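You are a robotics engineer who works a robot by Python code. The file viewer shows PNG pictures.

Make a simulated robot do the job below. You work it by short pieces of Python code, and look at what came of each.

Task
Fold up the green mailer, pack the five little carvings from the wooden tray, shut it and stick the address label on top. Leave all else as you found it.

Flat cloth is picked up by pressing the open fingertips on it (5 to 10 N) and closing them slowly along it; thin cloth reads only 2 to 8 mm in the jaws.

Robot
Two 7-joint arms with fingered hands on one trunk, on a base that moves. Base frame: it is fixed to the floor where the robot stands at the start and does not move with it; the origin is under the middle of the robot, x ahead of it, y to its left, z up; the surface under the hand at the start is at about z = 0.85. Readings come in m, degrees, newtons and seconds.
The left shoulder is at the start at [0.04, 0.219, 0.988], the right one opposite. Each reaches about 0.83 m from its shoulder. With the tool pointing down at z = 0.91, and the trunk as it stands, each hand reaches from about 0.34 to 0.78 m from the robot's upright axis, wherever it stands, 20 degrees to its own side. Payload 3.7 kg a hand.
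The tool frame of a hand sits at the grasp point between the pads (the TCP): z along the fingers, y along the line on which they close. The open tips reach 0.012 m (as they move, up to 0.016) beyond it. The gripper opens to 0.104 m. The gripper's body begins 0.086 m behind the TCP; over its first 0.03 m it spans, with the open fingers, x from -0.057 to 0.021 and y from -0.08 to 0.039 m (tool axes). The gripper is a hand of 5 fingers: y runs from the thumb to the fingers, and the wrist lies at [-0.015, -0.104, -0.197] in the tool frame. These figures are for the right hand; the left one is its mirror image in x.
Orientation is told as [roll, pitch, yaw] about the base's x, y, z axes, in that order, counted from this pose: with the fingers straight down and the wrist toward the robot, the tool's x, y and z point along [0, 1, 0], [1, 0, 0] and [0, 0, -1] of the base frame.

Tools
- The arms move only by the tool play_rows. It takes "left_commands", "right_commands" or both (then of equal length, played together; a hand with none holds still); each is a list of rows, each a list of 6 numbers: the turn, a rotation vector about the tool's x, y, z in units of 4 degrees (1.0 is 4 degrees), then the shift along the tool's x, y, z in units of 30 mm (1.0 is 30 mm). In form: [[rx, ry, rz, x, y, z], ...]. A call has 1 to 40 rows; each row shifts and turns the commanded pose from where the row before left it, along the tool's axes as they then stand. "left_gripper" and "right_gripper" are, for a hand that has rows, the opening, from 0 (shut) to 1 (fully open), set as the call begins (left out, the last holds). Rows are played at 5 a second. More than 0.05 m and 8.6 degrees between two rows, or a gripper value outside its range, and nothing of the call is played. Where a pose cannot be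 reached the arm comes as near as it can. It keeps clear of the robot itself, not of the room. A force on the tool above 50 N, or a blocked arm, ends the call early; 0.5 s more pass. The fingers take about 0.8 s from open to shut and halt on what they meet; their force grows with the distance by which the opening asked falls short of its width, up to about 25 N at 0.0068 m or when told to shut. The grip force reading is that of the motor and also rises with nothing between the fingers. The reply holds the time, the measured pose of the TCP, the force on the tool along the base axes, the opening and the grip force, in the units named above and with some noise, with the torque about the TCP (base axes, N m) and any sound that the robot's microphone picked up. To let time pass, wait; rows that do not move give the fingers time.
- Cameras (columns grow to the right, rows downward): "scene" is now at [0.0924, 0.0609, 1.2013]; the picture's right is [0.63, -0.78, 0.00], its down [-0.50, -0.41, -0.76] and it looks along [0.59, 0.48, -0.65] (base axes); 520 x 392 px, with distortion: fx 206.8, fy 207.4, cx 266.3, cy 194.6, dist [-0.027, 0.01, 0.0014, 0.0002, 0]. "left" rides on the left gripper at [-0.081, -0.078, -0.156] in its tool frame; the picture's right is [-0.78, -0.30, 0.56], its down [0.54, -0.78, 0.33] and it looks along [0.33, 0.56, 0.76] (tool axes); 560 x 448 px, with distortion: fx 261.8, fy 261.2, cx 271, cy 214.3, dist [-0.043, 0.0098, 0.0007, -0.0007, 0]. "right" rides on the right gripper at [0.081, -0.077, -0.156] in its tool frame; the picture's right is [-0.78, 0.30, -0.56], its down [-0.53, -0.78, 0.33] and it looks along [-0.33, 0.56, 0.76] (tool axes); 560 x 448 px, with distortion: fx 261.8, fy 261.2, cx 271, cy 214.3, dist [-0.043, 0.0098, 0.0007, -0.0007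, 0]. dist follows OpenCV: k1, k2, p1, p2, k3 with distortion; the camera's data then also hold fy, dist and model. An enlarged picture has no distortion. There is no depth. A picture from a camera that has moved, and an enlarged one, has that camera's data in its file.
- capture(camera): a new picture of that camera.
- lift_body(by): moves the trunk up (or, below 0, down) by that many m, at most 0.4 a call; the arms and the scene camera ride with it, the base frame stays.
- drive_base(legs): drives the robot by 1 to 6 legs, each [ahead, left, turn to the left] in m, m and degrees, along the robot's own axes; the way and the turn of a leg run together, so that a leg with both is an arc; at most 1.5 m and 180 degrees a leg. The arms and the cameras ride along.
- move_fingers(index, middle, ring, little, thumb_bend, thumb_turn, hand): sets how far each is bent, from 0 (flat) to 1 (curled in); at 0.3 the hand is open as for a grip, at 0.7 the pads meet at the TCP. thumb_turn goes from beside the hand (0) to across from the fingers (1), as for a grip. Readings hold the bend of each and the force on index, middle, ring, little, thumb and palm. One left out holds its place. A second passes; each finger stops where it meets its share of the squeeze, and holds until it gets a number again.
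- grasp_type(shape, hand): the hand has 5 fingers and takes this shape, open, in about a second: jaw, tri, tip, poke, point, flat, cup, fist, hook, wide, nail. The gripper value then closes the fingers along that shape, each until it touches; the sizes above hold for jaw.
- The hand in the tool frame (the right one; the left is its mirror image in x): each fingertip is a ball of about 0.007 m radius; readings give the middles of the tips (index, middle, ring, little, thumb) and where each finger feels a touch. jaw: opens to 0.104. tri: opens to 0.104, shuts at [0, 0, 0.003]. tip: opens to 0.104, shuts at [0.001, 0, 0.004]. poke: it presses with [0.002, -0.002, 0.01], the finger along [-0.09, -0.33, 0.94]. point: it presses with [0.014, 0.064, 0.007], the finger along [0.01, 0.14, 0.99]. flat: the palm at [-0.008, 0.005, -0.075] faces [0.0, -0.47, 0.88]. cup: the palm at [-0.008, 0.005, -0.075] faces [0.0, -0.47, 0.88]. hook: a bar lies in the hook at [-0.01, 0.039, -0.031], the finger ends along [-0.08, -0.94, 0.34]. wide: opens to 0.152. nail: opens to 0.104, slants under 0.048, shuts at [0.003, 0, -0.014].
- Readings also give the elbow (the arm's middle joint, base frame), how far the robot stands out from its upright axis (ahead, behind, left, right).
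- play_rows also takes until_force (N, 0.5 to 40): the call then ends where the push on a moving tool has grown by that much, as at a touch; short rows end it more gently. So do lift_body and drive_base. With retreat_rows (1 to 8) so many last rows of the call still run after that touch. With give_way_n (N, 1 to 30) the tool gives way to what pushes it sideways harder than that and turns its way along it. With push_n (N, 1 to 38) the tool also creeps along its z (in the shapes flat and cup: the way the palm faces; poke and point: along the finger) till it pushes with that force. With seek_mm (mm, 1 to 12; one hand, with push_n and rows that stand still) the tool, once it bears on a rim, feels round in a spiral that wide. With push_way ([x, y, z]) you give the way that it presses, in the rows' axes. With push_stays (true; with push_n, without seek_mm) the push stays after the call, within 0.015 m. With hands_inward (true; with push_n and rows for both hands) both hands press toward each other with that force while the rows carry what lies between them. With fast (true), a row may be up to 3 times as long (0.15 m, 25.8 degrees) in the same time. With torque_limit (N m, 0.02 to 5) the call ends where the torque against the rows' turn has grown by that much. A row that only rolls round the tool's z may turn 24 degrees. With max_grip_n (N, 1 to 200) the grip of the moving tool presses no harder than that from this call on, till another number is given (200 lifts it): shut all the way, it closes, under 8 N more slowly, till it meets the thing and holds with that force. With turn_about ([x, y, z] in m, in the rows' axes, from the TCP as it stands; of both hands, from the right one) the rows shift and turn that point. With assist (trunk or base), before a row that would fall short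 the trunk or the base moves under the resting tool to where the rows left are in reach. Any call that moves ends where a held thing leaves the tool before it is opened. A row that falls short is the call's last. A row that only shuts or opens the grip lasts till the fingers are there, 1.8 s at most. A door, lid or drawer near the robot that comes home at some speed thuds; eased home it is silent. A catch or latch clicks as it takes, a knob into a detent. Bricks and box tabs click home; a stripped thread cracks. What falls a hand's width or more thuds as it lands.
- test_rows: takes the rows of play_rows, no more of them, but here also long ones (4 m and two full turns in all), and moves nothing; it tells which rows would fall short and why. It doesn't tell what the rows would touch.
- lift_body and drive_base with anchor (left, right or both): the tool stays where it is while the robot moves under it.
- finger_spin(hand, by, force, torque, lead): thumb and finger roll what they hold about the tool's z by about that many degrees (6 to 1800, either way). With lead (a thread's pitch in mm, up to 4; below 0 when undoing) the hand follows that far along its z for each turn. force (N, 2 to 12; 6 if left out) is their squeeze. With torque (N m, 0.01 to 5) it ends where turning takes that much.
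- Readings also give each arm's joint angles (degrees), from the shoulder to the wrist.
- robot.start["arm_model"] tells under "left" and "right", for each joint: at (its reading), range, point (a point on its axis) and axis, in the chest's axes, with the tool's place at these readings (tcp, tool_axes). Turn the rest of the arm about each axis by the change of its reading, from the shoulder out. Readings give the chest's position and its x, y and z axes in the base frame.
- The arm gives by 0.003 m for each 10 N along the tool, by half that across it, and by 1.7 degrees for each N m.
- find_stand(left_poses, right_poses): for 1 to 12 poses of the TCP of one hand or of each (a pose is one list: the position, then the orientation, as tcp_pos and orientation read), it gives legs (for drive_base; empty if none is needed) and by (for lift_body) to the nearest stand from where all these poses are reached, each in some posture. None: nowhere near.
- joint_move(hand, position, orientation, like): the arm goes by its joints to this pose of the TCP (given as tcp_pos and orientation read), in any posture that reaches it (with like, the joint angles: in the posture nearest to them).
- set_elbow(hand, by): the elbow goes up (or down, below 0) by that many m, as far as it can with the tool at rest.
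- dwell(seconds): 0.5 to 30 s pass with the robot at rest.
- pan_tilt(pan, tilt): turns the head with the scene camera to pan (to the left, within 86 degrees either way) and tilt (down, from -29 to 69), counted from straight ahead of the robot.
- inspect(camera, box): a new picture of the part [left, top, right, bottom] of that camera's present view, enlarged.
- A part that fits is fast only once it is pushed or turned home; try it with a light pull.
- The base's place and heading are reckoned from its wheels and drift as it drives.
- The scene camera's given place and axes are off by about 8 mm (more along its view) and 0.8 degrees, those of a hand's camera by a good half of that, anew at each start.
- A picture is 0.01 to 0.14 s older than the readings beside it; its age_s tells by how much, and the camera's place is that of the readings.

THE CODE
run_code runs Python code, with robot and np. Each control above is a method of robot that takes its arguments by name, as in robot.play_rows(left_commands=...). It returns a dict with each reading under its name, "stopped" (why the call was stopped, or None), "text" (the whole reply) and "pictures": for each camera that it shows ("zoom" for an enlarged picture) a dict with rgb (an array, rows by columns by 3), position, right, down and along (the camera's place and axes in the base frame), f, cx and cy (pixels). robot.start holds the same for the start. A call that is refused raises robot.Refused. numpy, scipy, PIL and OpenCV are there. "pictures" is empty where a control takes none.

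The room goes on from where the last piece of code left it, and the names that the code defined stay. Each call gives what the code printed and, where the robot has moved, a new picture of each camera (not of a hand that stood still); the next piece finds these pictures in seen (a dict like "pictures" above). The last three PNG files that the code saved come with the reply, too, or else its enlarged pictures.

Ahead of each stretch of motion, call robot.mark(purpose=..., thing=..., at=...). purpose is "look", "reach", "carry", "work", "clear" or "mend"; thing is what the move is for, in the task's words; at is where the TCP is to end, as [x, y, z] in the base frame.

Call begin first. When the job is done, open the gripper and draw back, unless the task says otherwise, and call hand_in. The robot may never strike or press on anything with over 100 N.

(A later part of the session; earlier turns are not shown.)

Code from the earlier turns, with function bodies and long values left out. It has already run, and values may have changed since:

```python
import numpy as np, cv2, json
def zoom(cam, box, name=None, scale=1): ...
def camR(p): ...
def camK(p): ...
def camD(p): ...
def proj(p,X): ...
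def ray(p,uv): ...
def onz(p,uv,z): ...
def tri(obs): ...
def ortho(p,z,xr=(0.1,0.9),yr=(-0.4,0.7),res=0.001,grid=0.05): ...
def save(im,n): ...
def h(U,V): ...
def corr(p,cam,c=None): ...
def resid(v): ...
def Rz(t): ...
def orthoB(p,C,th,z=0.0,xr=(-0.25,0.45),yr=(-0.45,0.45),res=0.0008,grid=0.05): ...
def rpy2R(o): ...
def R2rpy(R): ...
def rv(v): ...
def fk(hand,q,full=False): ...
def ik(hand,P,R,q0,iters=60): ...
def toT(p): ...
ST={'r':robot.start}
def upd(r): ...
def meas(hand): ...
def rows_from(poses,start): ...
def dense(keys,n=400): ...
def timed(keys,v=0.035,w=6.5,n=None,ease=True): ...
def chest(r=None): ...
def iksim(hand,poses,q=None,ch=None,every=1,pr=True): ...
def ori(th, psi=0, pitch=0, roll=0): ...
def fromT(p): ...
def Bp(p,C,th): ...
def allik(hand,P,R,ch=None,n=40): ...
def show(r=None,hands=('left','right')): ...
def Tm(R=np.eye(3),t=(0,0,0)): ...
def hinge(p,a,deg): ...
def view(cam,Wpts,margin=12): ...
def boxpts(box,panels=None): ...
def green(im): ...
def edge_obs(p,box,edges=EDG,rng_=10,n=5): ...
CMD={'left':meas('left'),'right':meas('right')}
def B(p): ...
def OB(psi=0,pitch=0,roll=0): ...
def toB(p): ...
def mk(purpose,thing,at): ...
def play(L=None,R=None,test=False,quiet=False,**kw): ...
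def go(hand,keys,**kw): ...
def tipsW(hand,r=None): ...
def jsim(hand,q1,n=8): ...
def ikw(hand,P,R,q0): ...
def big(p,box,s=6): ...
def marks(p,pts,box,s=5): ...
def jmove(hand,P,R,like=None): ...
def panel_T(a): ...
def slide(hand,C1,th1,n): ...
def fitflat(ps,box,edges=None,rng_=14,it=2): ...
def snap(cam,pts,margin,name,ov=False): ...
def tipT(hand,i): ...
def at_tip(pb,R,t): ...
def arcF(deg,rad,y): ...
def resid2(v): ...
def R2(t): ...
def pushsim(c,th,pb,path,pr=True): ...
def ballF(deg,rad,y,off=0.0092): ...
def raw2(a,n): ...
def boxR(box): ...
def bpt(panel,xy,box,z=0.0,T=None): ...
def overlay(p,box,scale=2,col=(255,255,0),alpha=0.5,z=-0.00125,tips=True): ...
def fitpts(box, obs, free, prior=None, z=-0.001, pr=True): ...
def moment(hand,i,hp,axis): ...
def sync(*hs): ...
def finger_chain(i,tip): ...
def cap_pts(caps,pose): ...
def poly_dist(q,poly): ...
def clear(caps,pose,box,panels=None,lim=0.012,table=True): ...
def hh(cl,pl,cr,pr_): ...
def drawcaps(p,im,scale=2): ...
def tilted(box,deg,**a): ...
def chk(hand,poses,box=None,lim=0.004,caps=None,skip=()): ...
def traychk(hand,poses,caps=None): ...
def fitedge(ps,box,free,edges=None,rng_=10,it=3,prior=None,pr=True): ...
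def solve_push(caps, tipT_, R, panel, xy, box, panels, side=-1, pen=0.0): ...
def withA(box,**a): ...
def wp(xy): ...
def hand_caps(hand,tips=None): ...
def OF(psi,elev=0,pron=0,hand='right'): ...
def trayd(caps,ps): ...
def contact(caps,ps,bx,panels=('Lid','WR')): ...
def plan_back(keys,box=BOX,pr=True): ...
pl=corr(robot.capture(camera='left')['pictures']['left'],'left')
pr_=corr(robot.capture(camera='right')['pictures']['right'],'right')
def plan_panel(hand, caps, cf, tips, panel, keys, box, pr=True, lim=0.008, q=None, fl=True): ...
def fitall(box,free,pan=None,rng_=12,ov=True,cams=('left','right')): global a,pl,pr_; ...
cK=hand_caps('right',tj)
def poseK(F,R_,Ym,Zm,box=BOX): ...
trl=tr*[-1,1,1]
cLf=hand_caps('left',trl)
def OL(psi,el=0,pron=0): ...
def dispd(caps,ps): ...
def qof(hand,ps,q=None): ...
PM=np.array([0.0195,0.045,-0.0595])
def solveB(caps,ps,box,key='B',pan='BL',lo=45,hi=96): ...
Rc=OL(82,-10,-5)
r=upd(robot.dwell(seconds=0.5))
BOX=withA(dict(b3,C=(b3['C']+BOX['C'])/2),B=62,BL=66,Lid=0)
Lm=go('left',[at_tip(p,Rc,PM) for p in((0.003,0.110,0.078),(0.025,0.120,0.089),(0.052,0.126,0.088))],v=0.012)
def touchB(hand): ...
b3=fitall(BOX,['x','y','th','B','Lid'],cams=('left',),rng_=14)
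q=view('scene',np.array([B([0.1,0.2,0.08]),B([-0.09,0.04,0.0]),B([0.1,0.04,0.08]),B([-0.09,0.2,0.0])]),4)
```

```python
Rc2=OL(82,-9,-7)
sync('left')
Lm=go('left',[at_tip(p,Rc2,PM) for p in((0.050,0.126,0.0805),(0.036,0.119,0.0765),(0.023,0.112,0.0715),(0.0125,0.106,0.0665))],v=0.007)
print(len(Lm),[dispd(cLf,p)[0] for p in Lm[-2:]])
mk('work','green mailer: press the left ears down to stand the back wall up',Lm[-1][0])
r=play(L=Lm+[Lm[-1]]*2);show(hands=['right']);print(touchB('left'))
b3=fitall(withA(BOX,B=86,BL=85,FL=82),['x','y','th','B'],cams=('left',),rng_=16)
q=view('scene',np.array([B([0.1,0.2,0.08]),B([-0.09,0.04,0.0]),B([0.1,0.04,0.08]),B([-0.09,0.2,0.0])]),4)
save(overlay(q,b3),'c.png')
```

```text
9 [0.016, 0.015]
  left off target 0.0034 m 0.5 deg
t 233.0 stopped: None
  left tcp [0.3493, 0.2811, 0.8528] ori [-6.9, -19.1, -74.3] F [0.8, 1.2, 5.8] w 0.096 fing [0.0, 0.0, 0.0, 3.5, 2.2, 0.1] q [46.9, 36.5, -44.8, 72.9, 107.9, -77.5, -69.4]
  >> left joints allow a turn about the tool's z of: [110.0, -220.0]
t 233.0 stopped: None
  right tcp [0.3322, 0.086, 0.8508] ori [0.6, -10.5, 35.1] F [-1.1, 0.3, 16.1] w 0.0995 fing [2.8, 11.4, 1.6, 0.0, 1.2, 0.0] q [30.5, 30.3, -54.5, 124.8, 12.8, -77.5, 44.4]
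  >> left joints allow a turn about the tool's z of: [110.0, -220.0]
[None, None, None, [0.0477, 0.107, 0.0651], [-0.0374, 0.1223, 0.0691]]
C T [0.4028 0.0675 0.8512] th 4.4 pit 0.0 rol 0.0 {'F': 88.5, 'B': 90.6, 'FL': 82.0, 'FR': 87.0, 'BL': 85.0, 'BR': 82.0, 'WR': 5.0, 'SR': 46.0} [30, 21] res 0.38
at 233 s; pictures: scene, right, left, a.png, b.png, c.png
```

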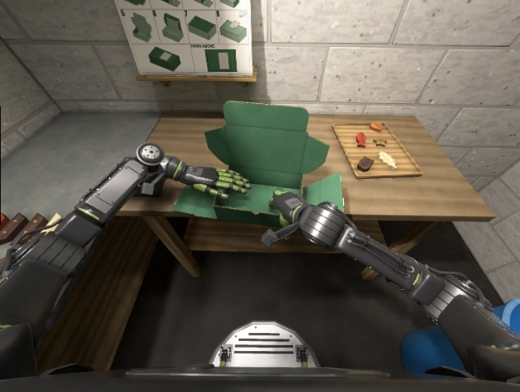

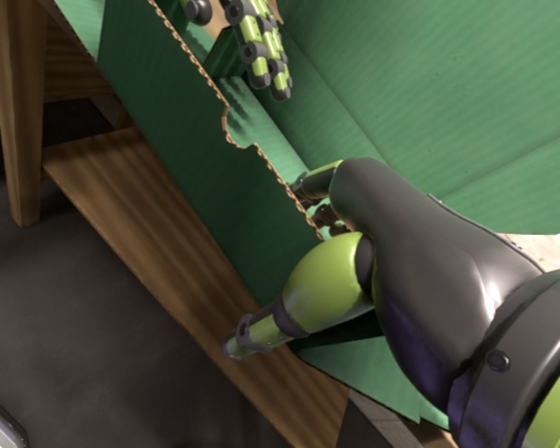

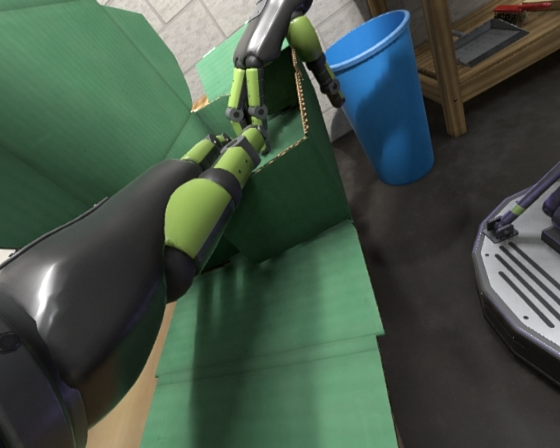

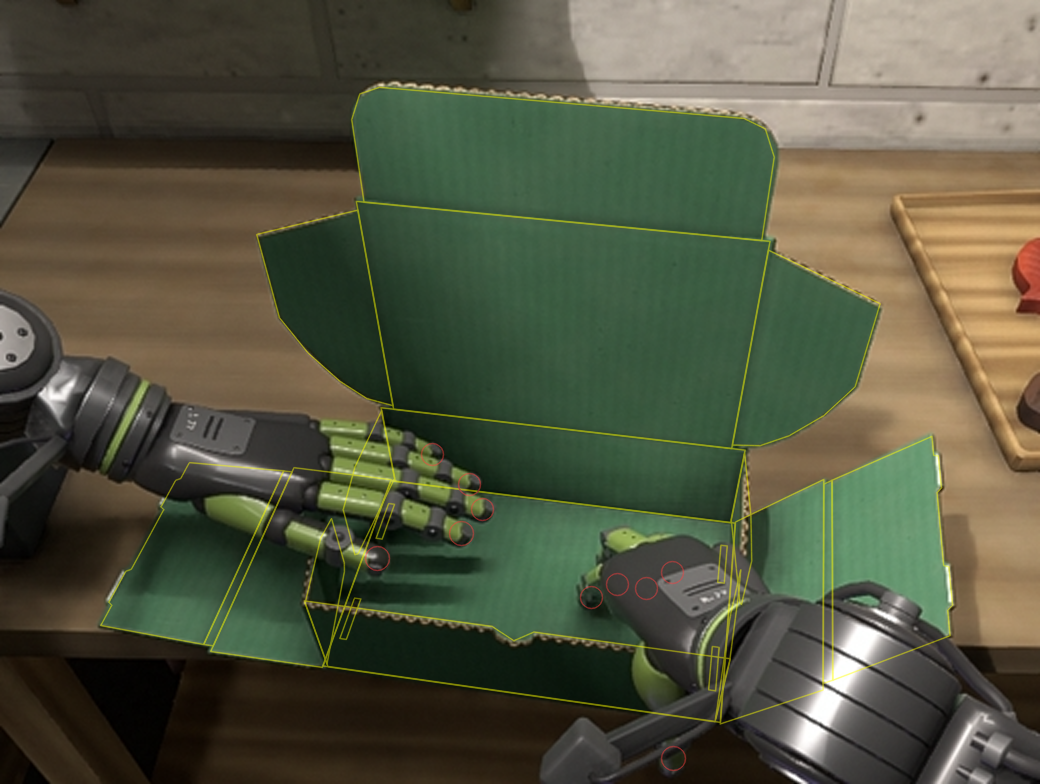

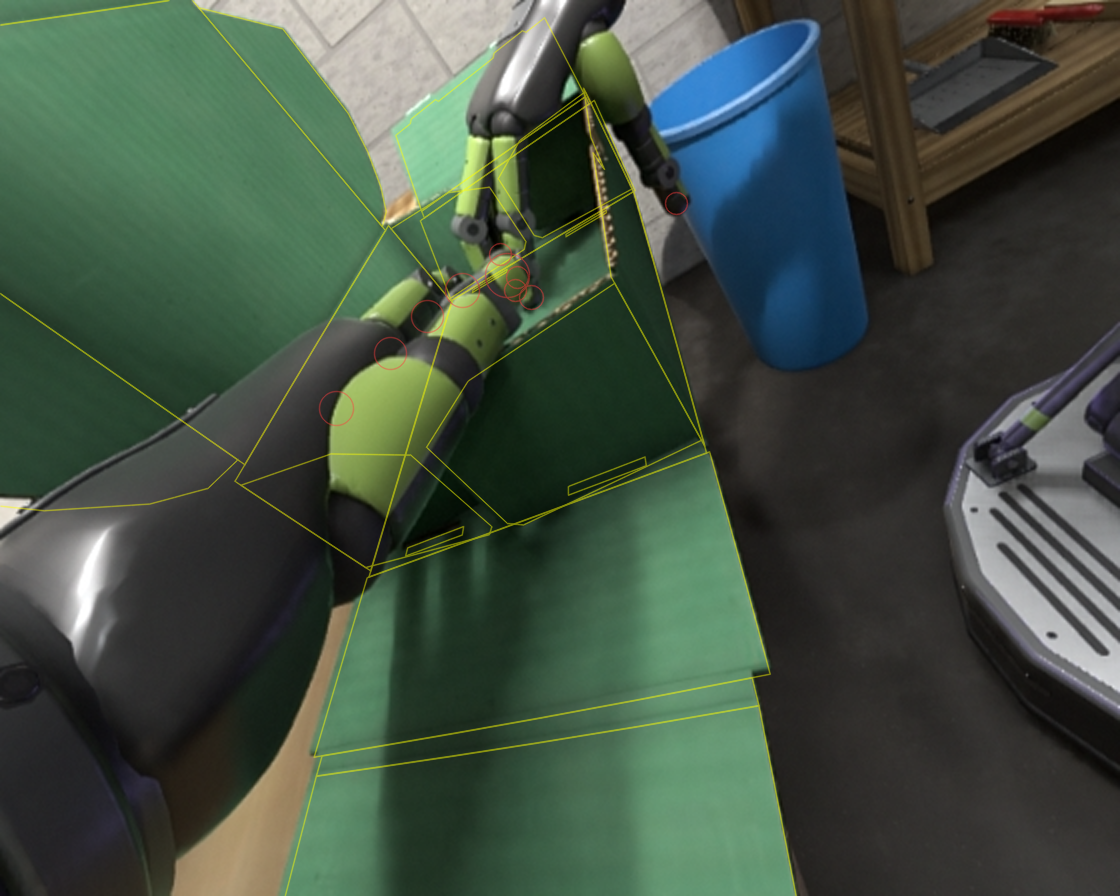

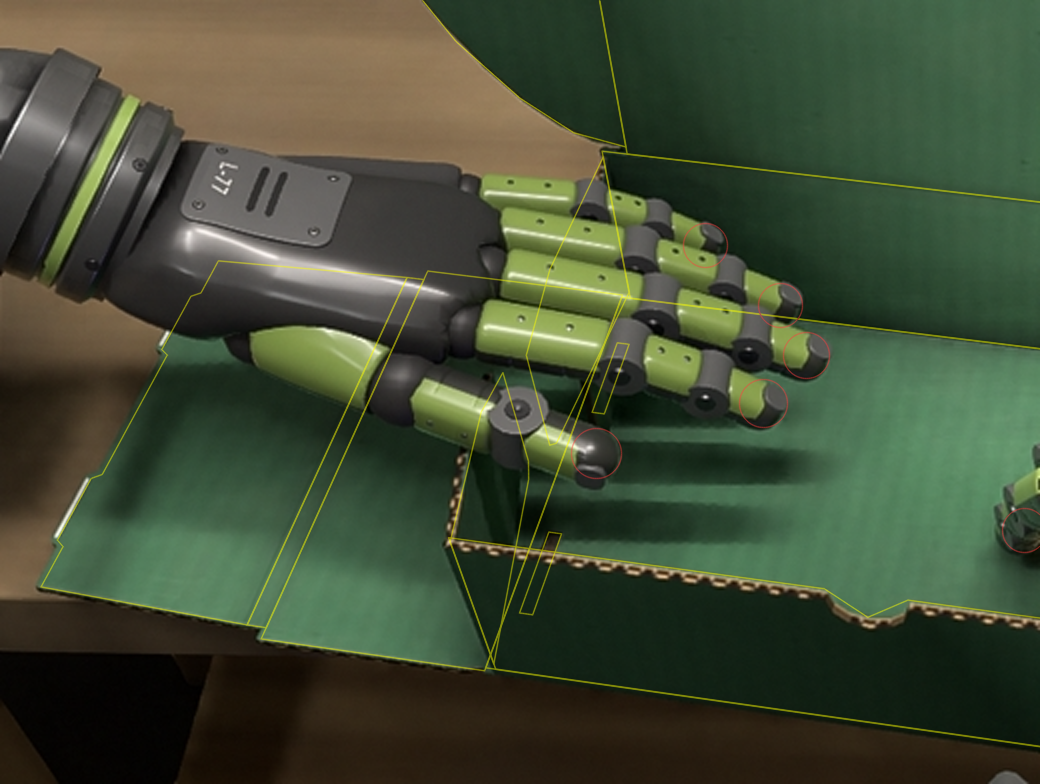

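```python
BOX=withA(dict(b3,C=(b3['C']+BOX['C'])/2),B=90,F=87,BL=104,FL=79,BR=86,FR=87,SR=46);RB=Rz(BOX['th'])
def jaw(w,hand='right'):
    y=(w+0.014)/2;z=np.interp(y,[0.007,0.03,0.049,0.06,0.084],[0.004,0.007,0.004,0.003,-0.013])
    t=np.array([[0.006,y,z],[-0.011,y,z+0.0005],[-0.027,y+0.001,z-0.004],[-0.043,y,z-0.019],[0,-y-0.001,z-0.002]])
    return t*([1,1,1] if hand=='right' else [-1,1,1])
t52=jaw(0.052);c52=hand_caps('right',t52);f52=[c for c in c52 if c[0].startswith(('index','middle','ring','little'))]
kR=[(dict(SR=46),OB(88,34,0),1,(0.012,-0.256)),
    (dict(SR=68,TR=2,IR=2),OB(89,32,0),1,(0.012,-0.256)),
    (dict(SR=90,TR=7,IR=6,FR=90,BR=90),OB(90,28,0),1,(0.012,-0.255)),
    (dict(SR=90,TR=22,IR=19,FR=90,BR=90),OB(90,20,0),1,(0.012,-0.251)),
    (dict(SR=90,TR=42,IR=24,FR=90,BR=90),OB(90,11,0),1,(0.012,-0.247)),
    (dict(SR=90,TR=74,IR=16,FR=90,BR=90),OB(90,3,0),1,(0.012,-0.244)),
    (dict(SR=90,TR=98,IR=17,FR=90,BR=90),OB(90,0,0),1,(0.012,-0.244))]
PR=plan_panel('right',c52,f52,t52,'IR',kR,BOX,lim=0.015)
print([np.round(toB(p[0]+p[1]@t52[4]),3).tolist() for p in PR]);print([hh(cLf,meas('left'),c52,p)[2] for p in PR])
sync('right');P0=meas('right')
apR=(PR[0][0]+RB@np.array([0,-0.012,-0.002]),PR[0][1])
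up=go('right',[(P0[0]+RB@np.array([-0.008,0,0.02]),P0[1]),(P0[0]+RB@np.array([-0.008,-0.002,0.092]),OB(32,6,1))],v=0.03)
chk('right',up[1:],BOX,lim=0.004,caps=hand_caps('right'))
over=timed([up[-1],(B([-0.03,-0.17,0.135]),OB(58,12,0)),(B([-0.008,-0.255,0.118]),OB(80,26,0)),apR],v=0.032,w=6.5)
chk('right',over,BOX,lim=0.008,caps=c52);chk('right',over[:4],BOX,lim=0.008,caps=cK);print(len(up),len(over));iksim('right',up+over,every=3);traychk('right',over,c52)
```

```text
{'SR': 46} tip [ 0.012 -0.228  0.084] ('middle2', array([ 0.012, -0.27 ])) [] [ 32.  62. -37.  89. 136. -65. -82.] 0.000 tray 0.141
{'SR': 68, 'TR': 2, 'IR': 2} tip [ 0.012 -0.177  0.125] ('middle3', array([ 0.012, -0.265])) [] [ 39.  58. -36.  96. 127. -63. -67.] 0.000 tray 0.172
{'SR': 90, 'TR': 7, 'IR': 6, 'FR': 90, 'BR': 90} tip [ 0.012 -0.112  0.136] ('middle3', array([ 0.012, -0.258])) [('WR', 'palm', 14.1)] [ 47.  50. -41.  99. 115. -62. -54.] 0.000 tray 0.206
{'SR': 90, 'TR': 22, 'IR': 19, 'FR': 90, 'BR': 90} tip [ 0.012 -0.084  0.123] ('middle3', array([ 0.012, -0.251])) [('WR', 'palm', 14.6)] [ 53.  46. -47. 100. 104. -64. -44.] 0.000 tray 0.218
{'SR': 90, 'TR': 42, 'IR': 24, 'FR': 90, 'BR': 90} tip [ 0.012 -0.068  0.102] ('middle3', array([ 0.012, -0.247])) [] [ 59.  41. -53.  99.  96. -67. -36.] 0.000 tray 0.223
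{'SR': 90, 'TR': 74, 'IR': 16, 'FR': 90, 'BR': 90} tip [ 0.012 -0.061  0.078] ('middle3', array([ 0.012, -0.244])) [('SR', 'thumb3', 5.1), ('TR', 'thumb3', 5.1)] [ 62.  38. -58.  97.  90. -71. -31.] 0.000 tray 0.223
{'SR': 90, 'TR': 98, 'IR': 17, 'FR': 90, 'BR': 90} tip [ 0.012 -0.062  0.054] ('middle3', array([ 0.012, -0.244])) [('SR', 'thumb3', 4.4), ('TR', 'thumb3', 4.6), ('BR', 'thumb3', 8.2), ('FR', 'thumb3', 9.2)] [ 62.  37. -61.  96.  87. -71. -31.] 0.000 tray 0.218
[[-0.001, -0.285, 0.049], [-0.0, -0.235, 0.091], [0.001, -0.172, 0.107], [0.001, -0.148, 0.102], [0.001, -0.135, 0.092], [0.001, -0.129, 0.077], [0.001, -0.129, 0.056]]
[250.8, 210.0, 154.8, 124.4, 99.5, 77.8, 69.4]
right near: clear
right near: {5: [('IR', 'thumb3', 6.3)]}
right near: clear
5 12
0 [ 30.  30. -55. 126.  12. -79.  45.] err 0.000 elbow [ 0.18 -0.28  0.93]
3 [ 44.  29. -54. 130.  27. -92.  47.] err 0.000 elbow [ 0.23 -0.26  0.97]
6 [ 54.  41. -54. 131.  45. -82.  42.] err 0.000 elbow [ 0.24 -0.32  1.03]
9 [ 53.  61. -48. 126.  73. -58.   9.] err 0.000 elbow [ 0.19 -0.41  1.08]
12 [ 39.  71. -38. 112. 112. -50. -41.] err 0.000 elbow [ 0.15 -0.44  1.09]
15 [ 25.  59. -22.  92. 127. -69. -74.] err 0.000 elbow [ 0.14 -0.42  1.02]
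16 [ 24.  55. -19.  88. 126. -74. -77.] err 0.000 elbow [ 0.14 -0.4   1.  ]
tray (0.136, 11, 'little3')
at 233 s; pictures: scene
```

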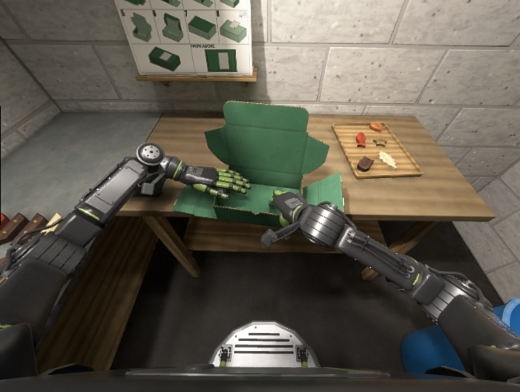

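```python
kR=[(k[0],k[1],k[2],(0.009,k[3][1])) for k in kR]
PR=plan_panel('right',c52,f52,t52,'IR',kR,BOX,pr=False)
apR=(PR[0][0]+RB@np.array([0,-0.012,-0.002]),PR[0][1])
up=go('right',[(P0[0]+RB@np.array([-0.008,0,0.02]),P0[1]),(P0[0]+RB@np.array([-0.008,-0.004,0.094]),OB(33,6,1))],v=0.03)
over=timed([up[-1],(B([-0.03,-0.17,0.143]),OB(58,12,0)),(B([-0.010,-0.258,0.124]),OB(80,26,0)),apR],v=0.032,w=6.5)
chk('right',over,BOX,lim=0.008,caps=c52)
mk('reach','green mailer: behind the right side flap',apR[0])
r=play(R=up);show(hands=['left'])
m=meas('right');sync('right')
over=timed([CMD['right'],(B([-0.03,-0.17,0.143]),OB(58,12,0)),(B([-0.010,-0.258,0.124]),OB(80,26,0)),apR],v=0.032,w=6.5)
r=play(R=over,right_gripper=0.342);show(hands=['left']);print(r['right_fingertips'],touchB('left'))
b3=fitall(BOX,['x','y','th','B','SR'],cams=('left','right'),rng_=10)
```

```text
right near: clear
  right off target 0.0064 m 2.8 deg
t 235.2 stopped: None
  right tcp [0.3287, 0.0837, 0.9491] ori [1.3, -3.2, 37.5] F [-0.1, 0.1, -0.7] w 0.1032 fing [0.1, 0.0, 0.1, 0.0, 0.0, 0.0] q [45.1, 25.0, -46.2, 127.3, 33.8, -98.3, 41.1]
  >> right joints allow a turn about the tool's z of: [30.0, -220.0]
t 235.2 stopped: None
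  left tcp [0.3504, 0.28, 0.8567] ori [-5.9, -19.5, -74.9] F [-1.0, -0.7, 12.2] w 0.096 fing [0.1, 0.0, 0.0, 10.8, 1.3, 0.1] q [46.8, 36.7, -44.4, 73.5, 108.2, -77.2, -70.0]
  >> right joints allow a turn about the tool's z of: [30.0, -220.0]
  right off target 0.0008 m 0.1 deg
t 239.6 stopped: None
  right tcp [0.3945, -0.1135, 0.9202] ori [0.0, -34.1, 92.3] F [-0.6, 0.3, -0.1] w 0.0517 fing [0.1, 0.0, 0.1, 0.0, 0.1, 0.0] q [19.5, 47.0, -6.1, 88.6, 116.0, -81.6, -72.0]
  >> right joints allow a turn about the tool's z of: [210.0, -120.0]
t 239.6 stopped: None
  left tcp [0.3491, 0.2786, 0.8541] ori [-6.6, -19.2, -74.5] F [-0.2, -0.6, 9.9] w 0.096 fing [0.0, 0.0, 0.1, 7.8, 1.7, 0.0] q [46.9, 36.5, -44.6, 73.2, 108.1, -77.5, -69.6]
  >> right joints allow a turn about the tool's z of: [210.0, -120.0]
[[0.006, 0.0336, 0.004], [-0.0112, 0.0335, 0.004], [-0.0275, 0.0335, -0.0003], [-0.0434, 0.0345, -0.0115], [0.0006, -0.0333, 0.0024]] [None, None, None, [0.0447, 0.108, 0.0641], [-0.0411, 0.12, 0.0669]]
C T [0.4026 0.0671 0.8512] th 4.2 pit 0.0 rol 0.0 {'F': 87.0, 'B': 92.5, 'FL': 79.0, 'FR': 87.0, 'BL': 104.0, 'BR': 86.0, 'WR': 5.0, 'SR': 46.1} [39, 23, 13] res 0.44
at 240 s; pictures: scene, right, a.png, b.png, c.png
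```

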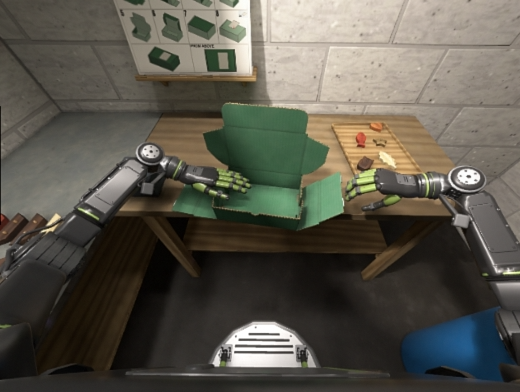

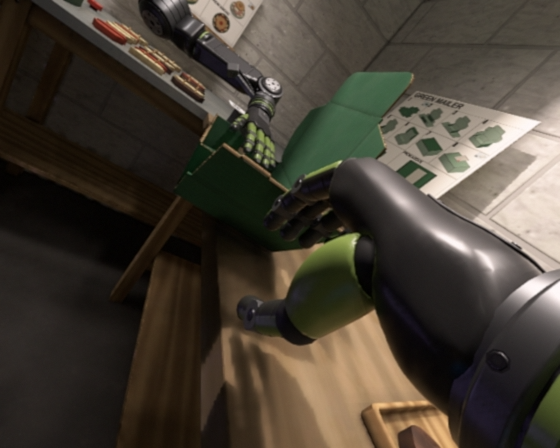

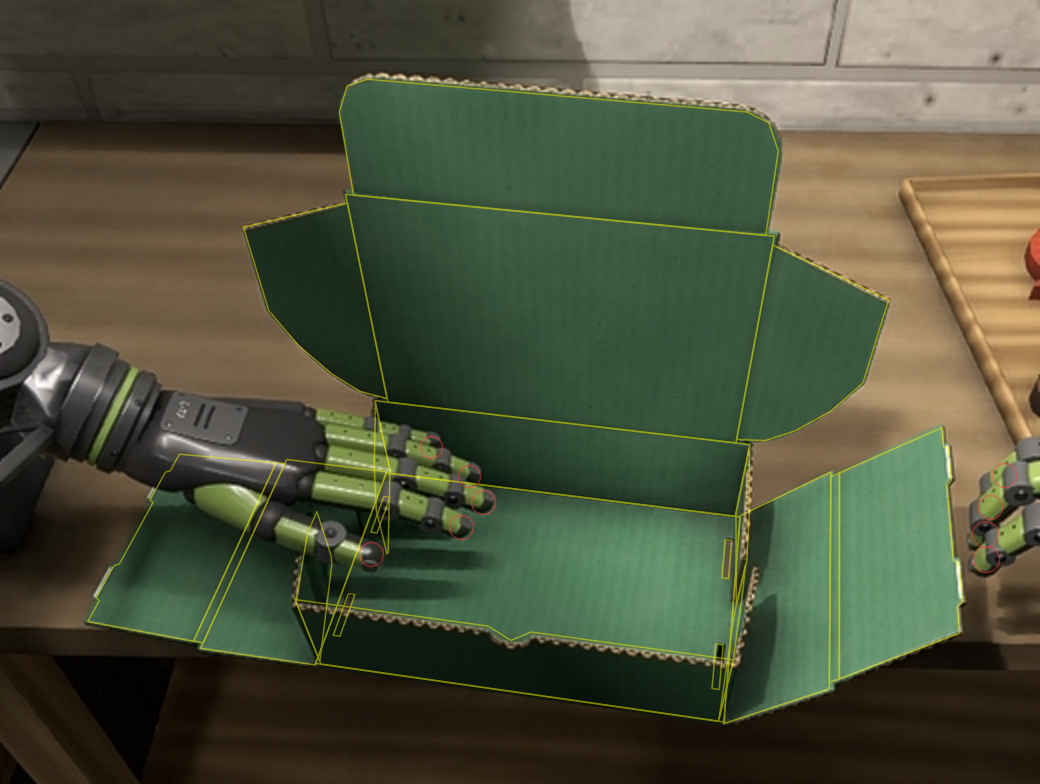

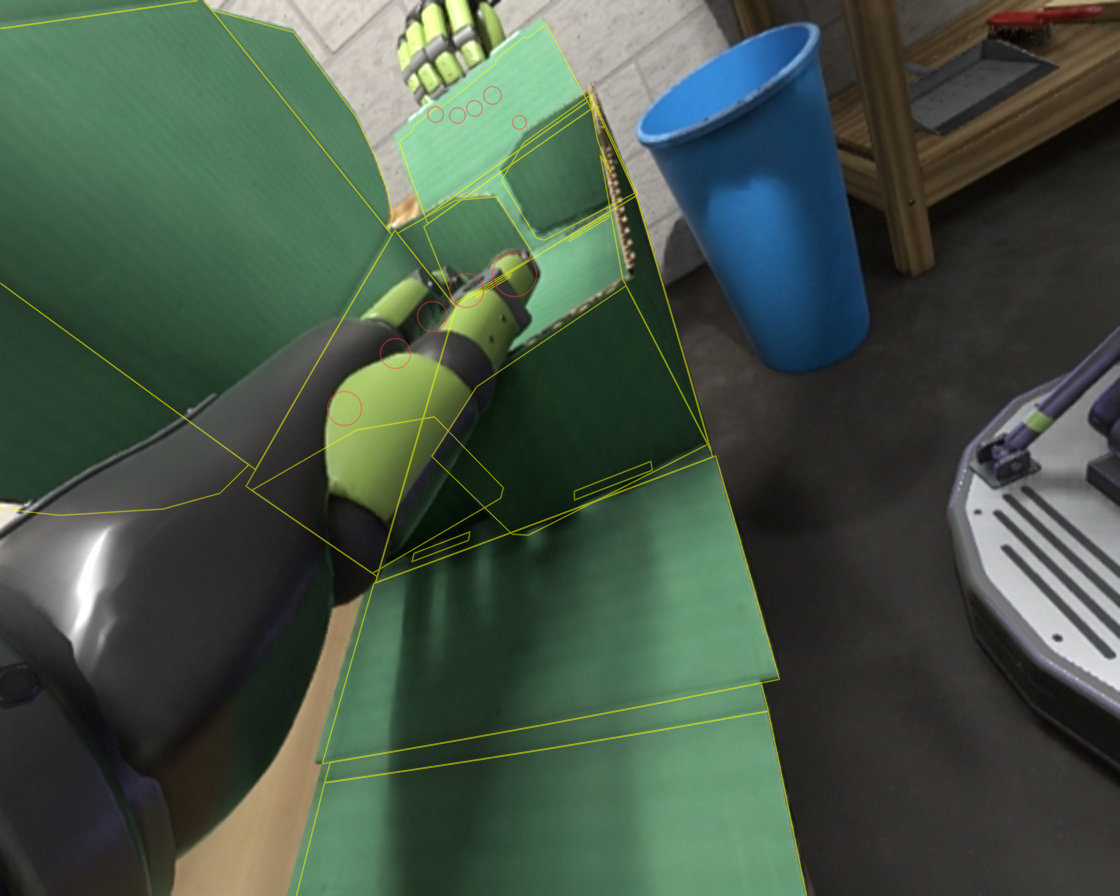

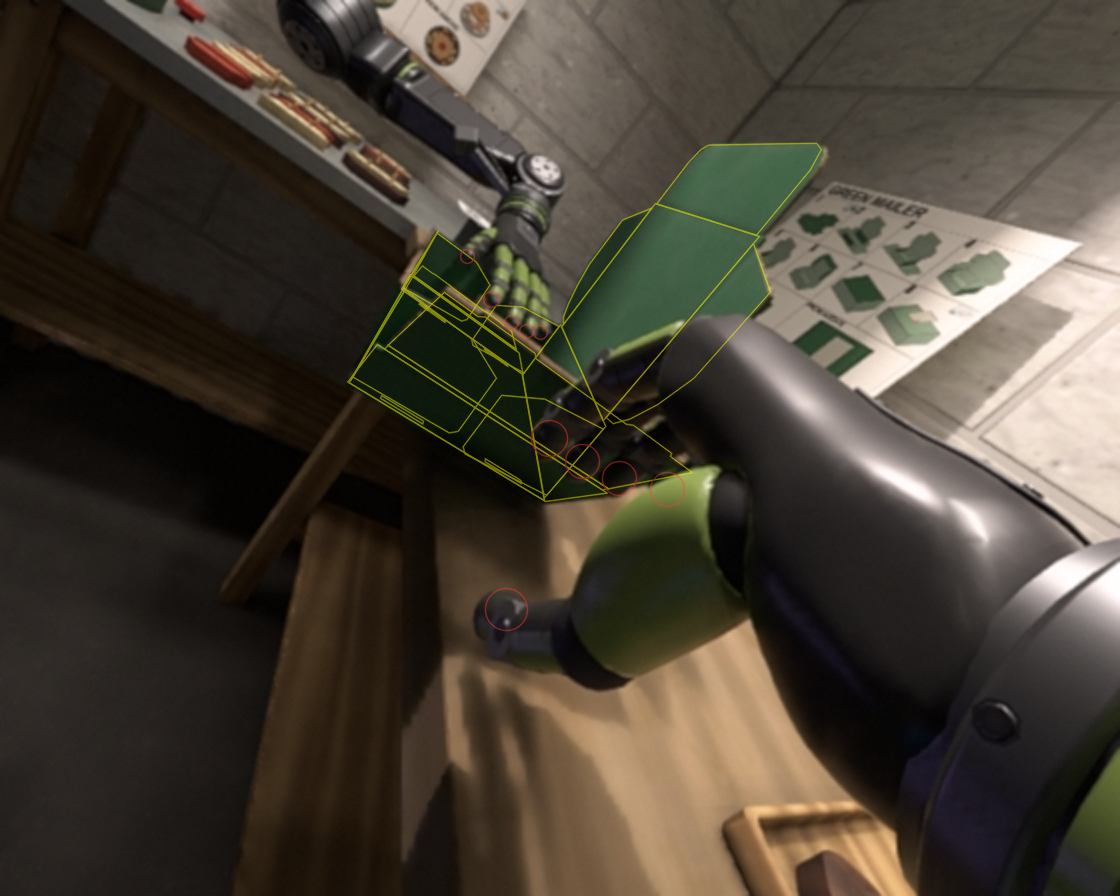

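```python
sync('left');print(np.round(toB(CMD['left'][0]+CMD['left'][1]@PM),4))
p0=CMD['left'][0]+CMD['left'][1]@PM
fa=Rc2@np.array([0,0.883,0.469])
Rn=rv(fa*np.radians(3.5))@CMD['left'][1]
print(np.round(toB(p0+Rn@(trl[4]-PM))-toB(p0+CMD['left'][1]@(trl[4]-PM)),4))
pn=p0+RB@np.array([0.003,0,0.0005])
mk('work','green mailer: hold both walls upright by the left ears',pn-Rn@PM)
r=play(L=go('left',[(pn-Rn@PM,Rn)],n=3,ease=False));print(touchB('left'))
b3=fitall(withA(BOX,B=91,F=88),['x','y','th','B','SR'],cams=('left','right'),rng_=10)
```

```text
[0.0117 0.1062 0.0663]
[-0.0001  0.0006 -0.0036]
  left off target 0.0030 m 1.0 deg
t 240.9 stopped: None
  left tcp [0.3575, 0.2817, 0.8504] ori [-3.9, -19.1, -75.7] F [0.8, 0.5, 5.1] w 0.096 fing [0.0, 0.0, 0.1, 0.5, 4.3, 0.1] q [46.8, 36.2, -44.4, 72.8, 107.2, -76.5, -71.9]
  >> left joints allow a turn about the tool's z of: [110.0, -220.0]
[None, None, None, [0.0499, 0.1158, 0.0676], [-0.0323, 0.1234, 0.0643]]
C T [0.4018 0.0666 0.8512] th 4.4 pit 0.0 rol 0.0 {'F': 88.0, 'B': 80.7, 'FL': 79.0, 'FR': 87.0, 'BL': 104.0, 'BR': 86.0, 'WR': 5.0, 'SR': 46.6} [58, 32, 21] res 0.43
at 241 s; pictures: scene, left, a.png, b.png, c.png
```

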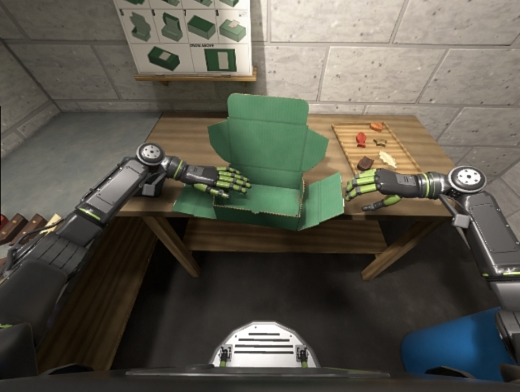

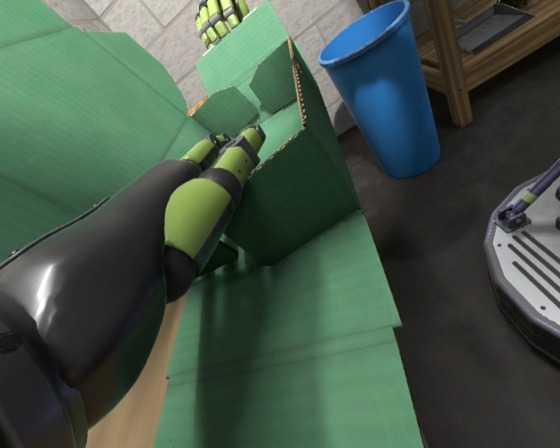

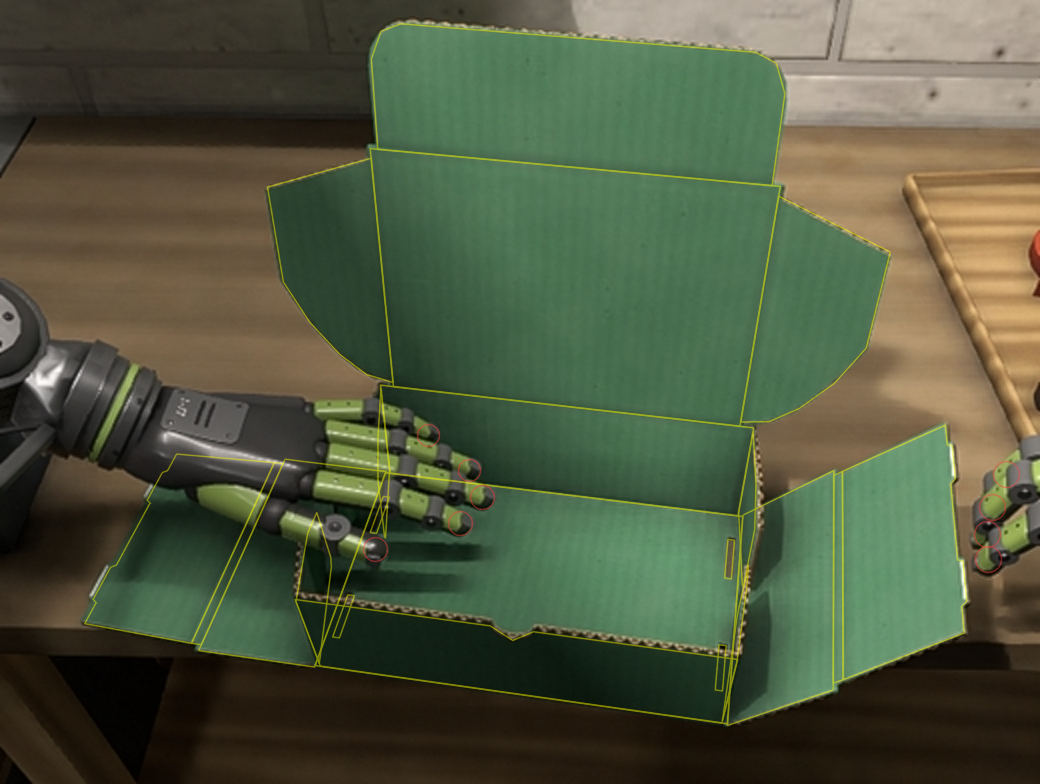

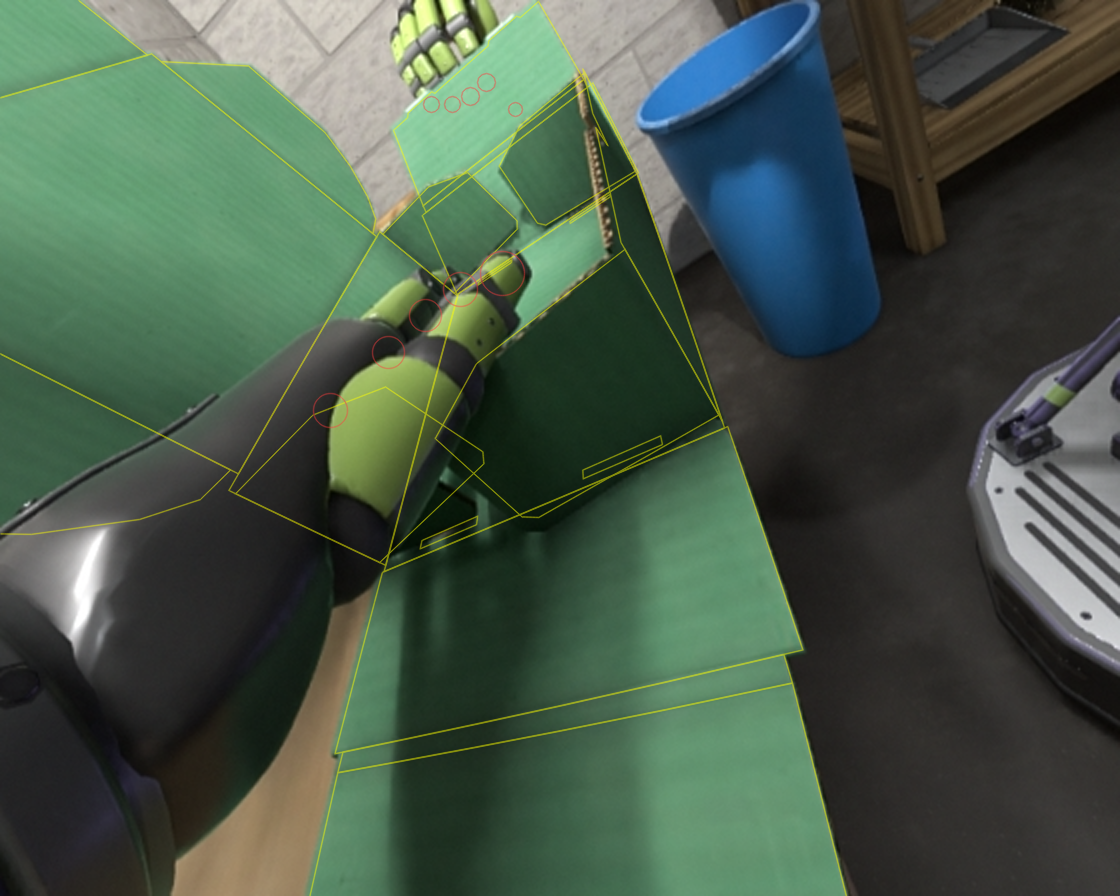

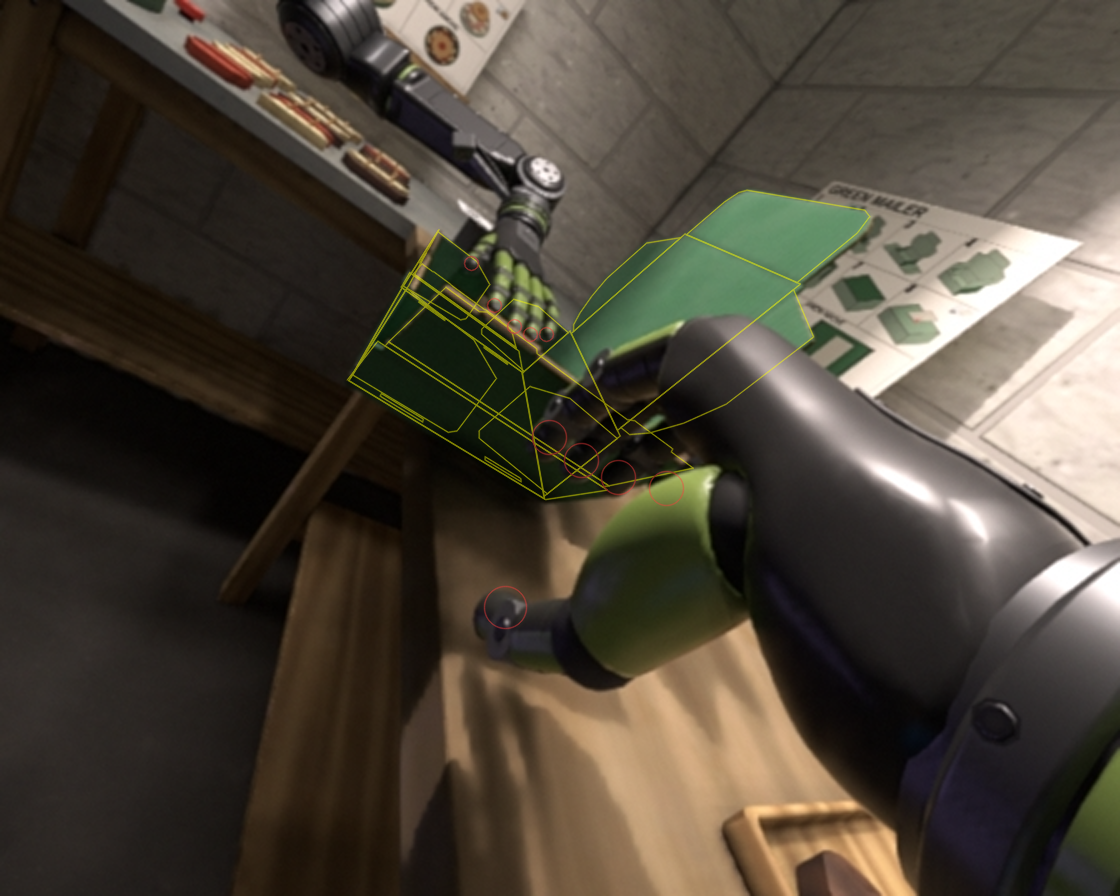

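```python
p0=CMD['left'][0]+CMD['left'][1]@PM
Rn=rv(fa*np.radians(-2.3))@CMD['left'][1]
pn=p0+RB@np.array([-0.007,0,-0.002])
r=play(L=go('left',[(pn-Rn@PM,Rn)],n=3,ease=False)+[(pn-Rn@PM,Rn)]);print(touchB('left'))
b3=fitall(withA(BOX,B=88,F=88),['x','y','th','B','SR'],cams=('left','right'),rng_=10)
```

```text
left off target 0.0054 m 0.5 deg
t 242.5 stopped: None
  left tcp [0.3492, 0.2804, 0.8513] ori [-5.9, -19.1, -74.9] F [1.7, 1.0, 9.2] w 0.096 fing [0.0, 0.1, 0.0, 4.0, 4.4, 0.0] q [46.2, 37.0, -44.3, 74.1, 107.7, -77.1, -69.8]
  >> left joints allow a turn about the tool's z of: [110.0, -220.0]
[None, None, None, [0.0424, 0.1198, 0.0657], [-0.0409, 0.1245, 0.065]]
C T [0.4016 0.0666 0.8512] th 4.4 pit 0.0 rol 0.0 {'F': 88.0, 'B': 88.2, 'FL': 79.0, 'FR': 87.0, 'BL': 104.0, 'BR': 86.0, 'WR': 5.0, 'SR': 46.6} [54, 29, 13] res 0.56
at 243 s; pictures: scene, left, a.png, b.png, c.png
```

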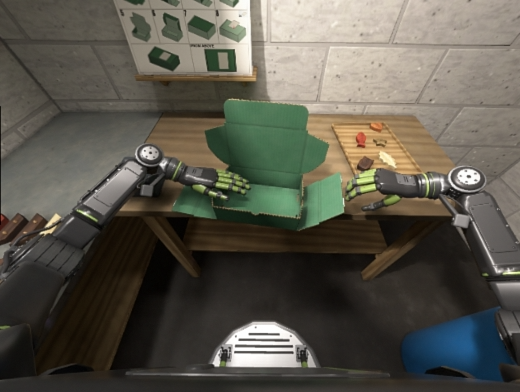

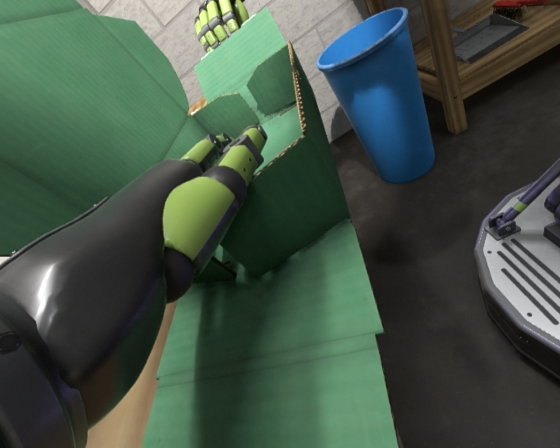

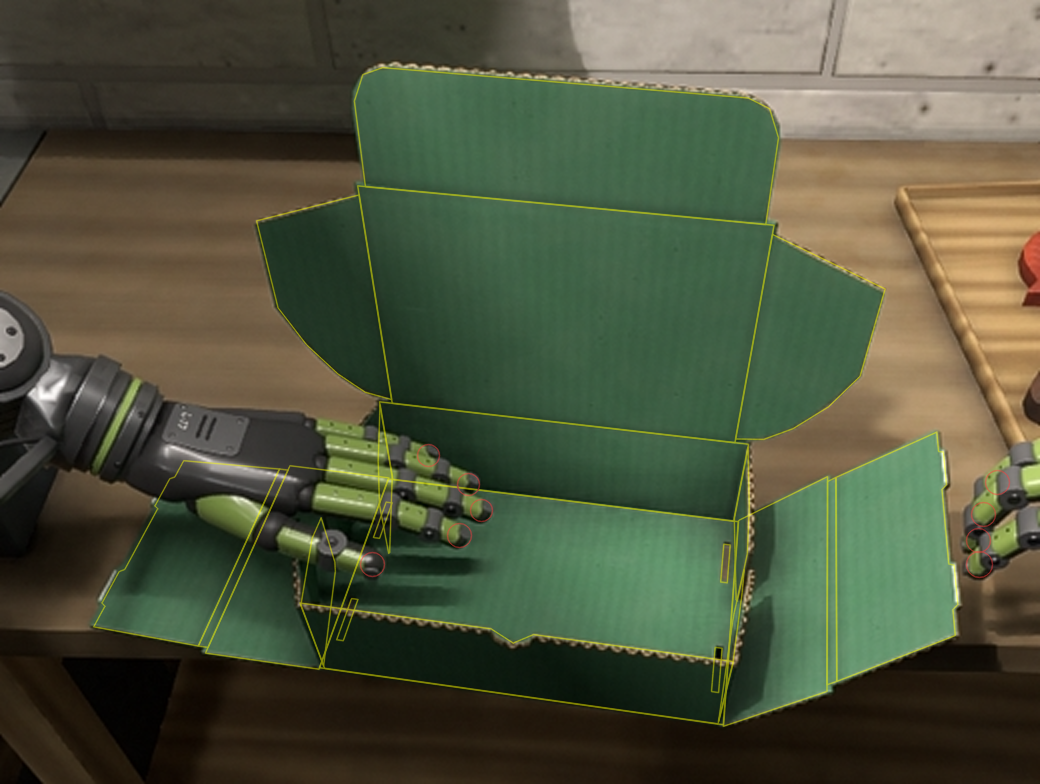

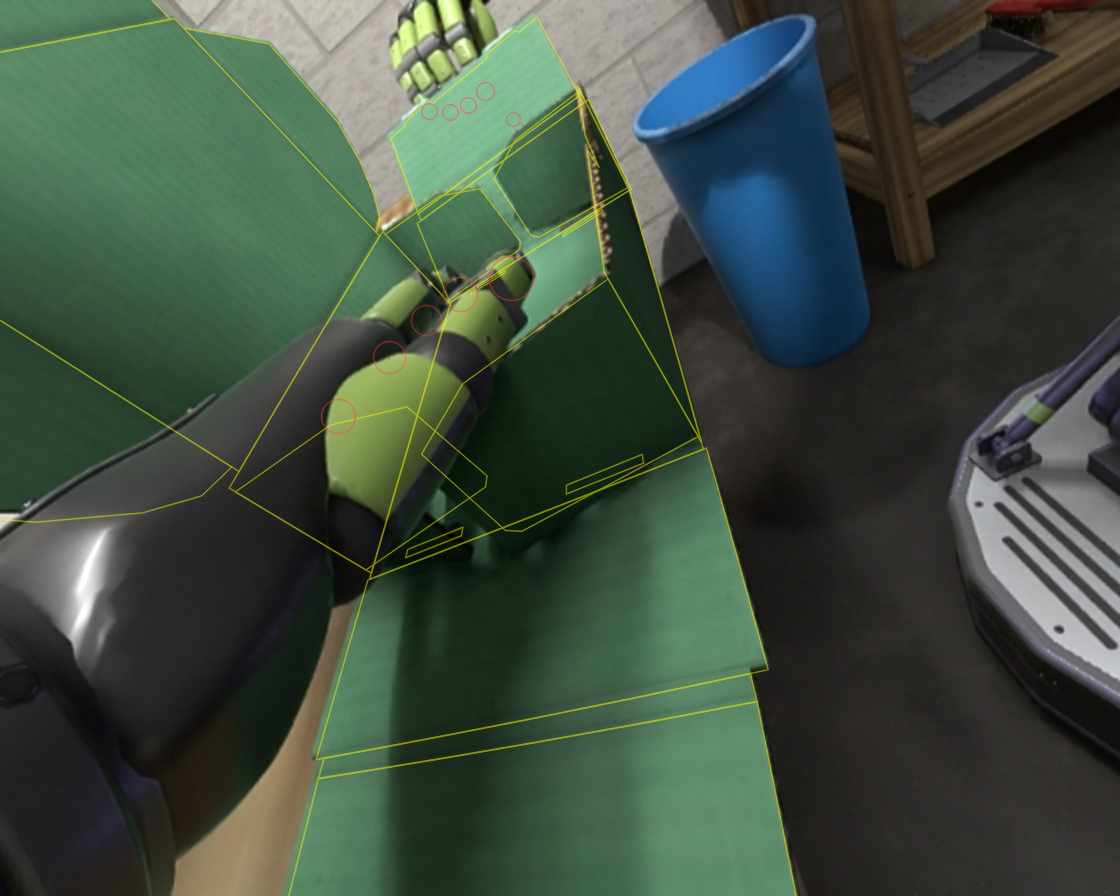

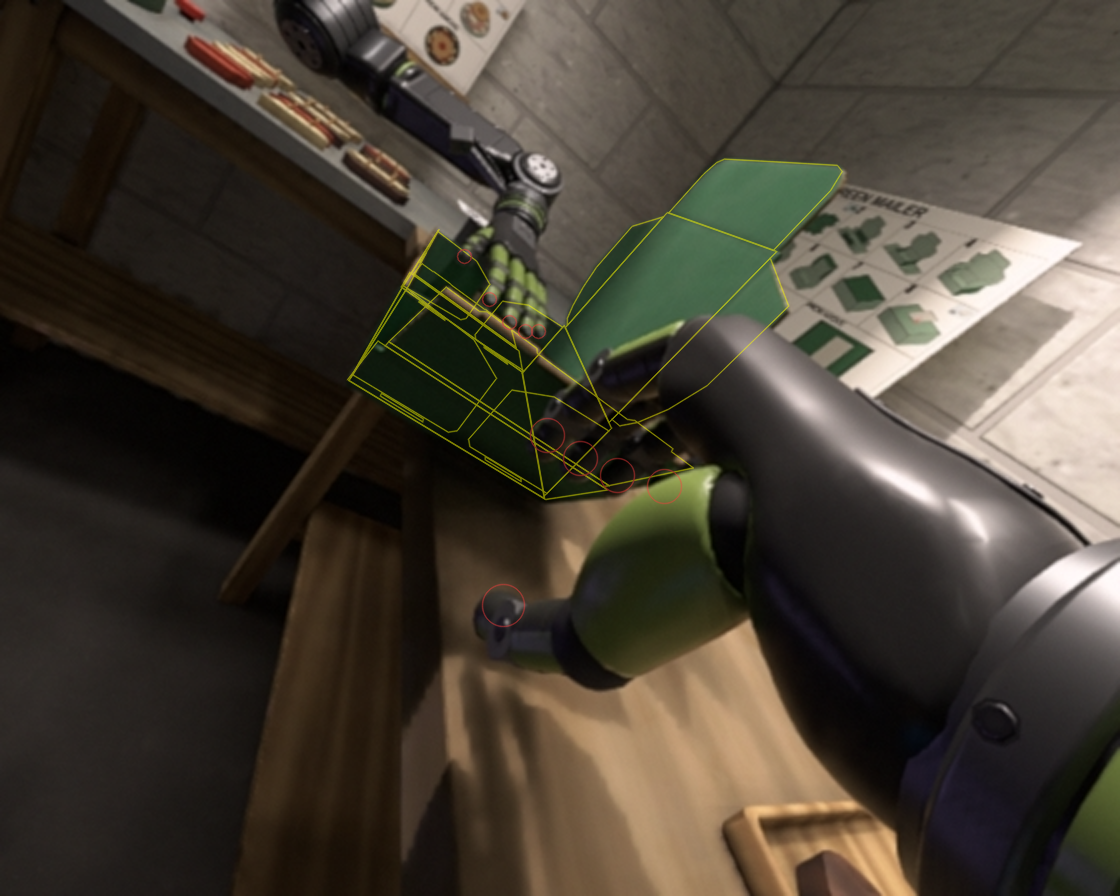

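```python
BOX=withA(dict(b3),B=88,F=88,BL=80,FL=75,BR=85,FR=85,SR=46.5);RB=Rz(BOX['th'])
t52=np.array([[0.006,0.0336,0.004],[-0.0112,0.0335,0.004],[-0.0275,0.0335,-0.0003],[-0.0434,0.0345,-0.0115],[0.0006,-0.0333,0.0024]])
c52=hand_caps('right',t52);f52=[c for c in c52 if c[0].startswith(('index','middle','ring','little'))]
PR=plan_panel('right',c52,f52,t52,'IR',kR,BOX,pr=False)
sync('right')
Rg=go('right',PR[:5],v=0.015,w=4);print(len(Rg))
mk('work','green mailer: fold the right side wall over the ears',Rg[-1][0])
r=play(R=Rg);show(hands=['left']);print(touchB('left'),touchB('right'))
b3=fitall(withA(BOX,**kR[4][0]),['x','y','th','B'],cams=('left','right'),rng_=10)
```

```text
16
  right off target 0.0014 m 0.4 deg
t 246.6 stopped: None
  right tcp [0.3821, 0.0544, 0.9522] ori [0.1, -11.1, 94.7] F [0.2, -0.8, 1.4] w 0.0517 fing [1.0, 1.0, 0.0, 0.0, 0.0, 0.1] q [48.2, 34.0, -36.0, 99.8, 86.7, -79.5, -35.7]
  >> right joints allow a turn about the tool's z of: [180.0, -150.0]
t 246.6 stopped: None
  left tcp [0.3482, 0.2814, 0.8514] ori [-6.0, -18.9, -74.9] F [-0.5, -0.1, 6.9] w 0.096 fing [0.1, 0.0, 0.0, 2.0, 4.0, 0.0] q [47.1, 37.8, -46.2, 74.4, 109.0, -76.2, -69.9]
  >> right joints allow a turn about the tool's z of: [180.0, -150.0]
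[None, None, None, [0.0427, 0.1228, 0.0658], [-0.0404, 0.128, 0.066]] [[-0.0121, -0.0636, 0.0953], [0.0044, -0.0668, 0.0953], None, None, None]
C T [0.4016 0.0616 0.8512] th 4.5 pit 0.0 rol 0.0 {'F': 88.0, 'B': 91.0, 'FL': 75.0, 'FR': 90.0, 'BL': 80.0, 'BR': 90.0, 'WR': 5.0, 'SR': 90.0, 'TR': 42.0, 'IR': 24.0} [23, 13, 19] res 0.82
at 247 s; pictures: scene, right, a.png, b.png, c.png
```

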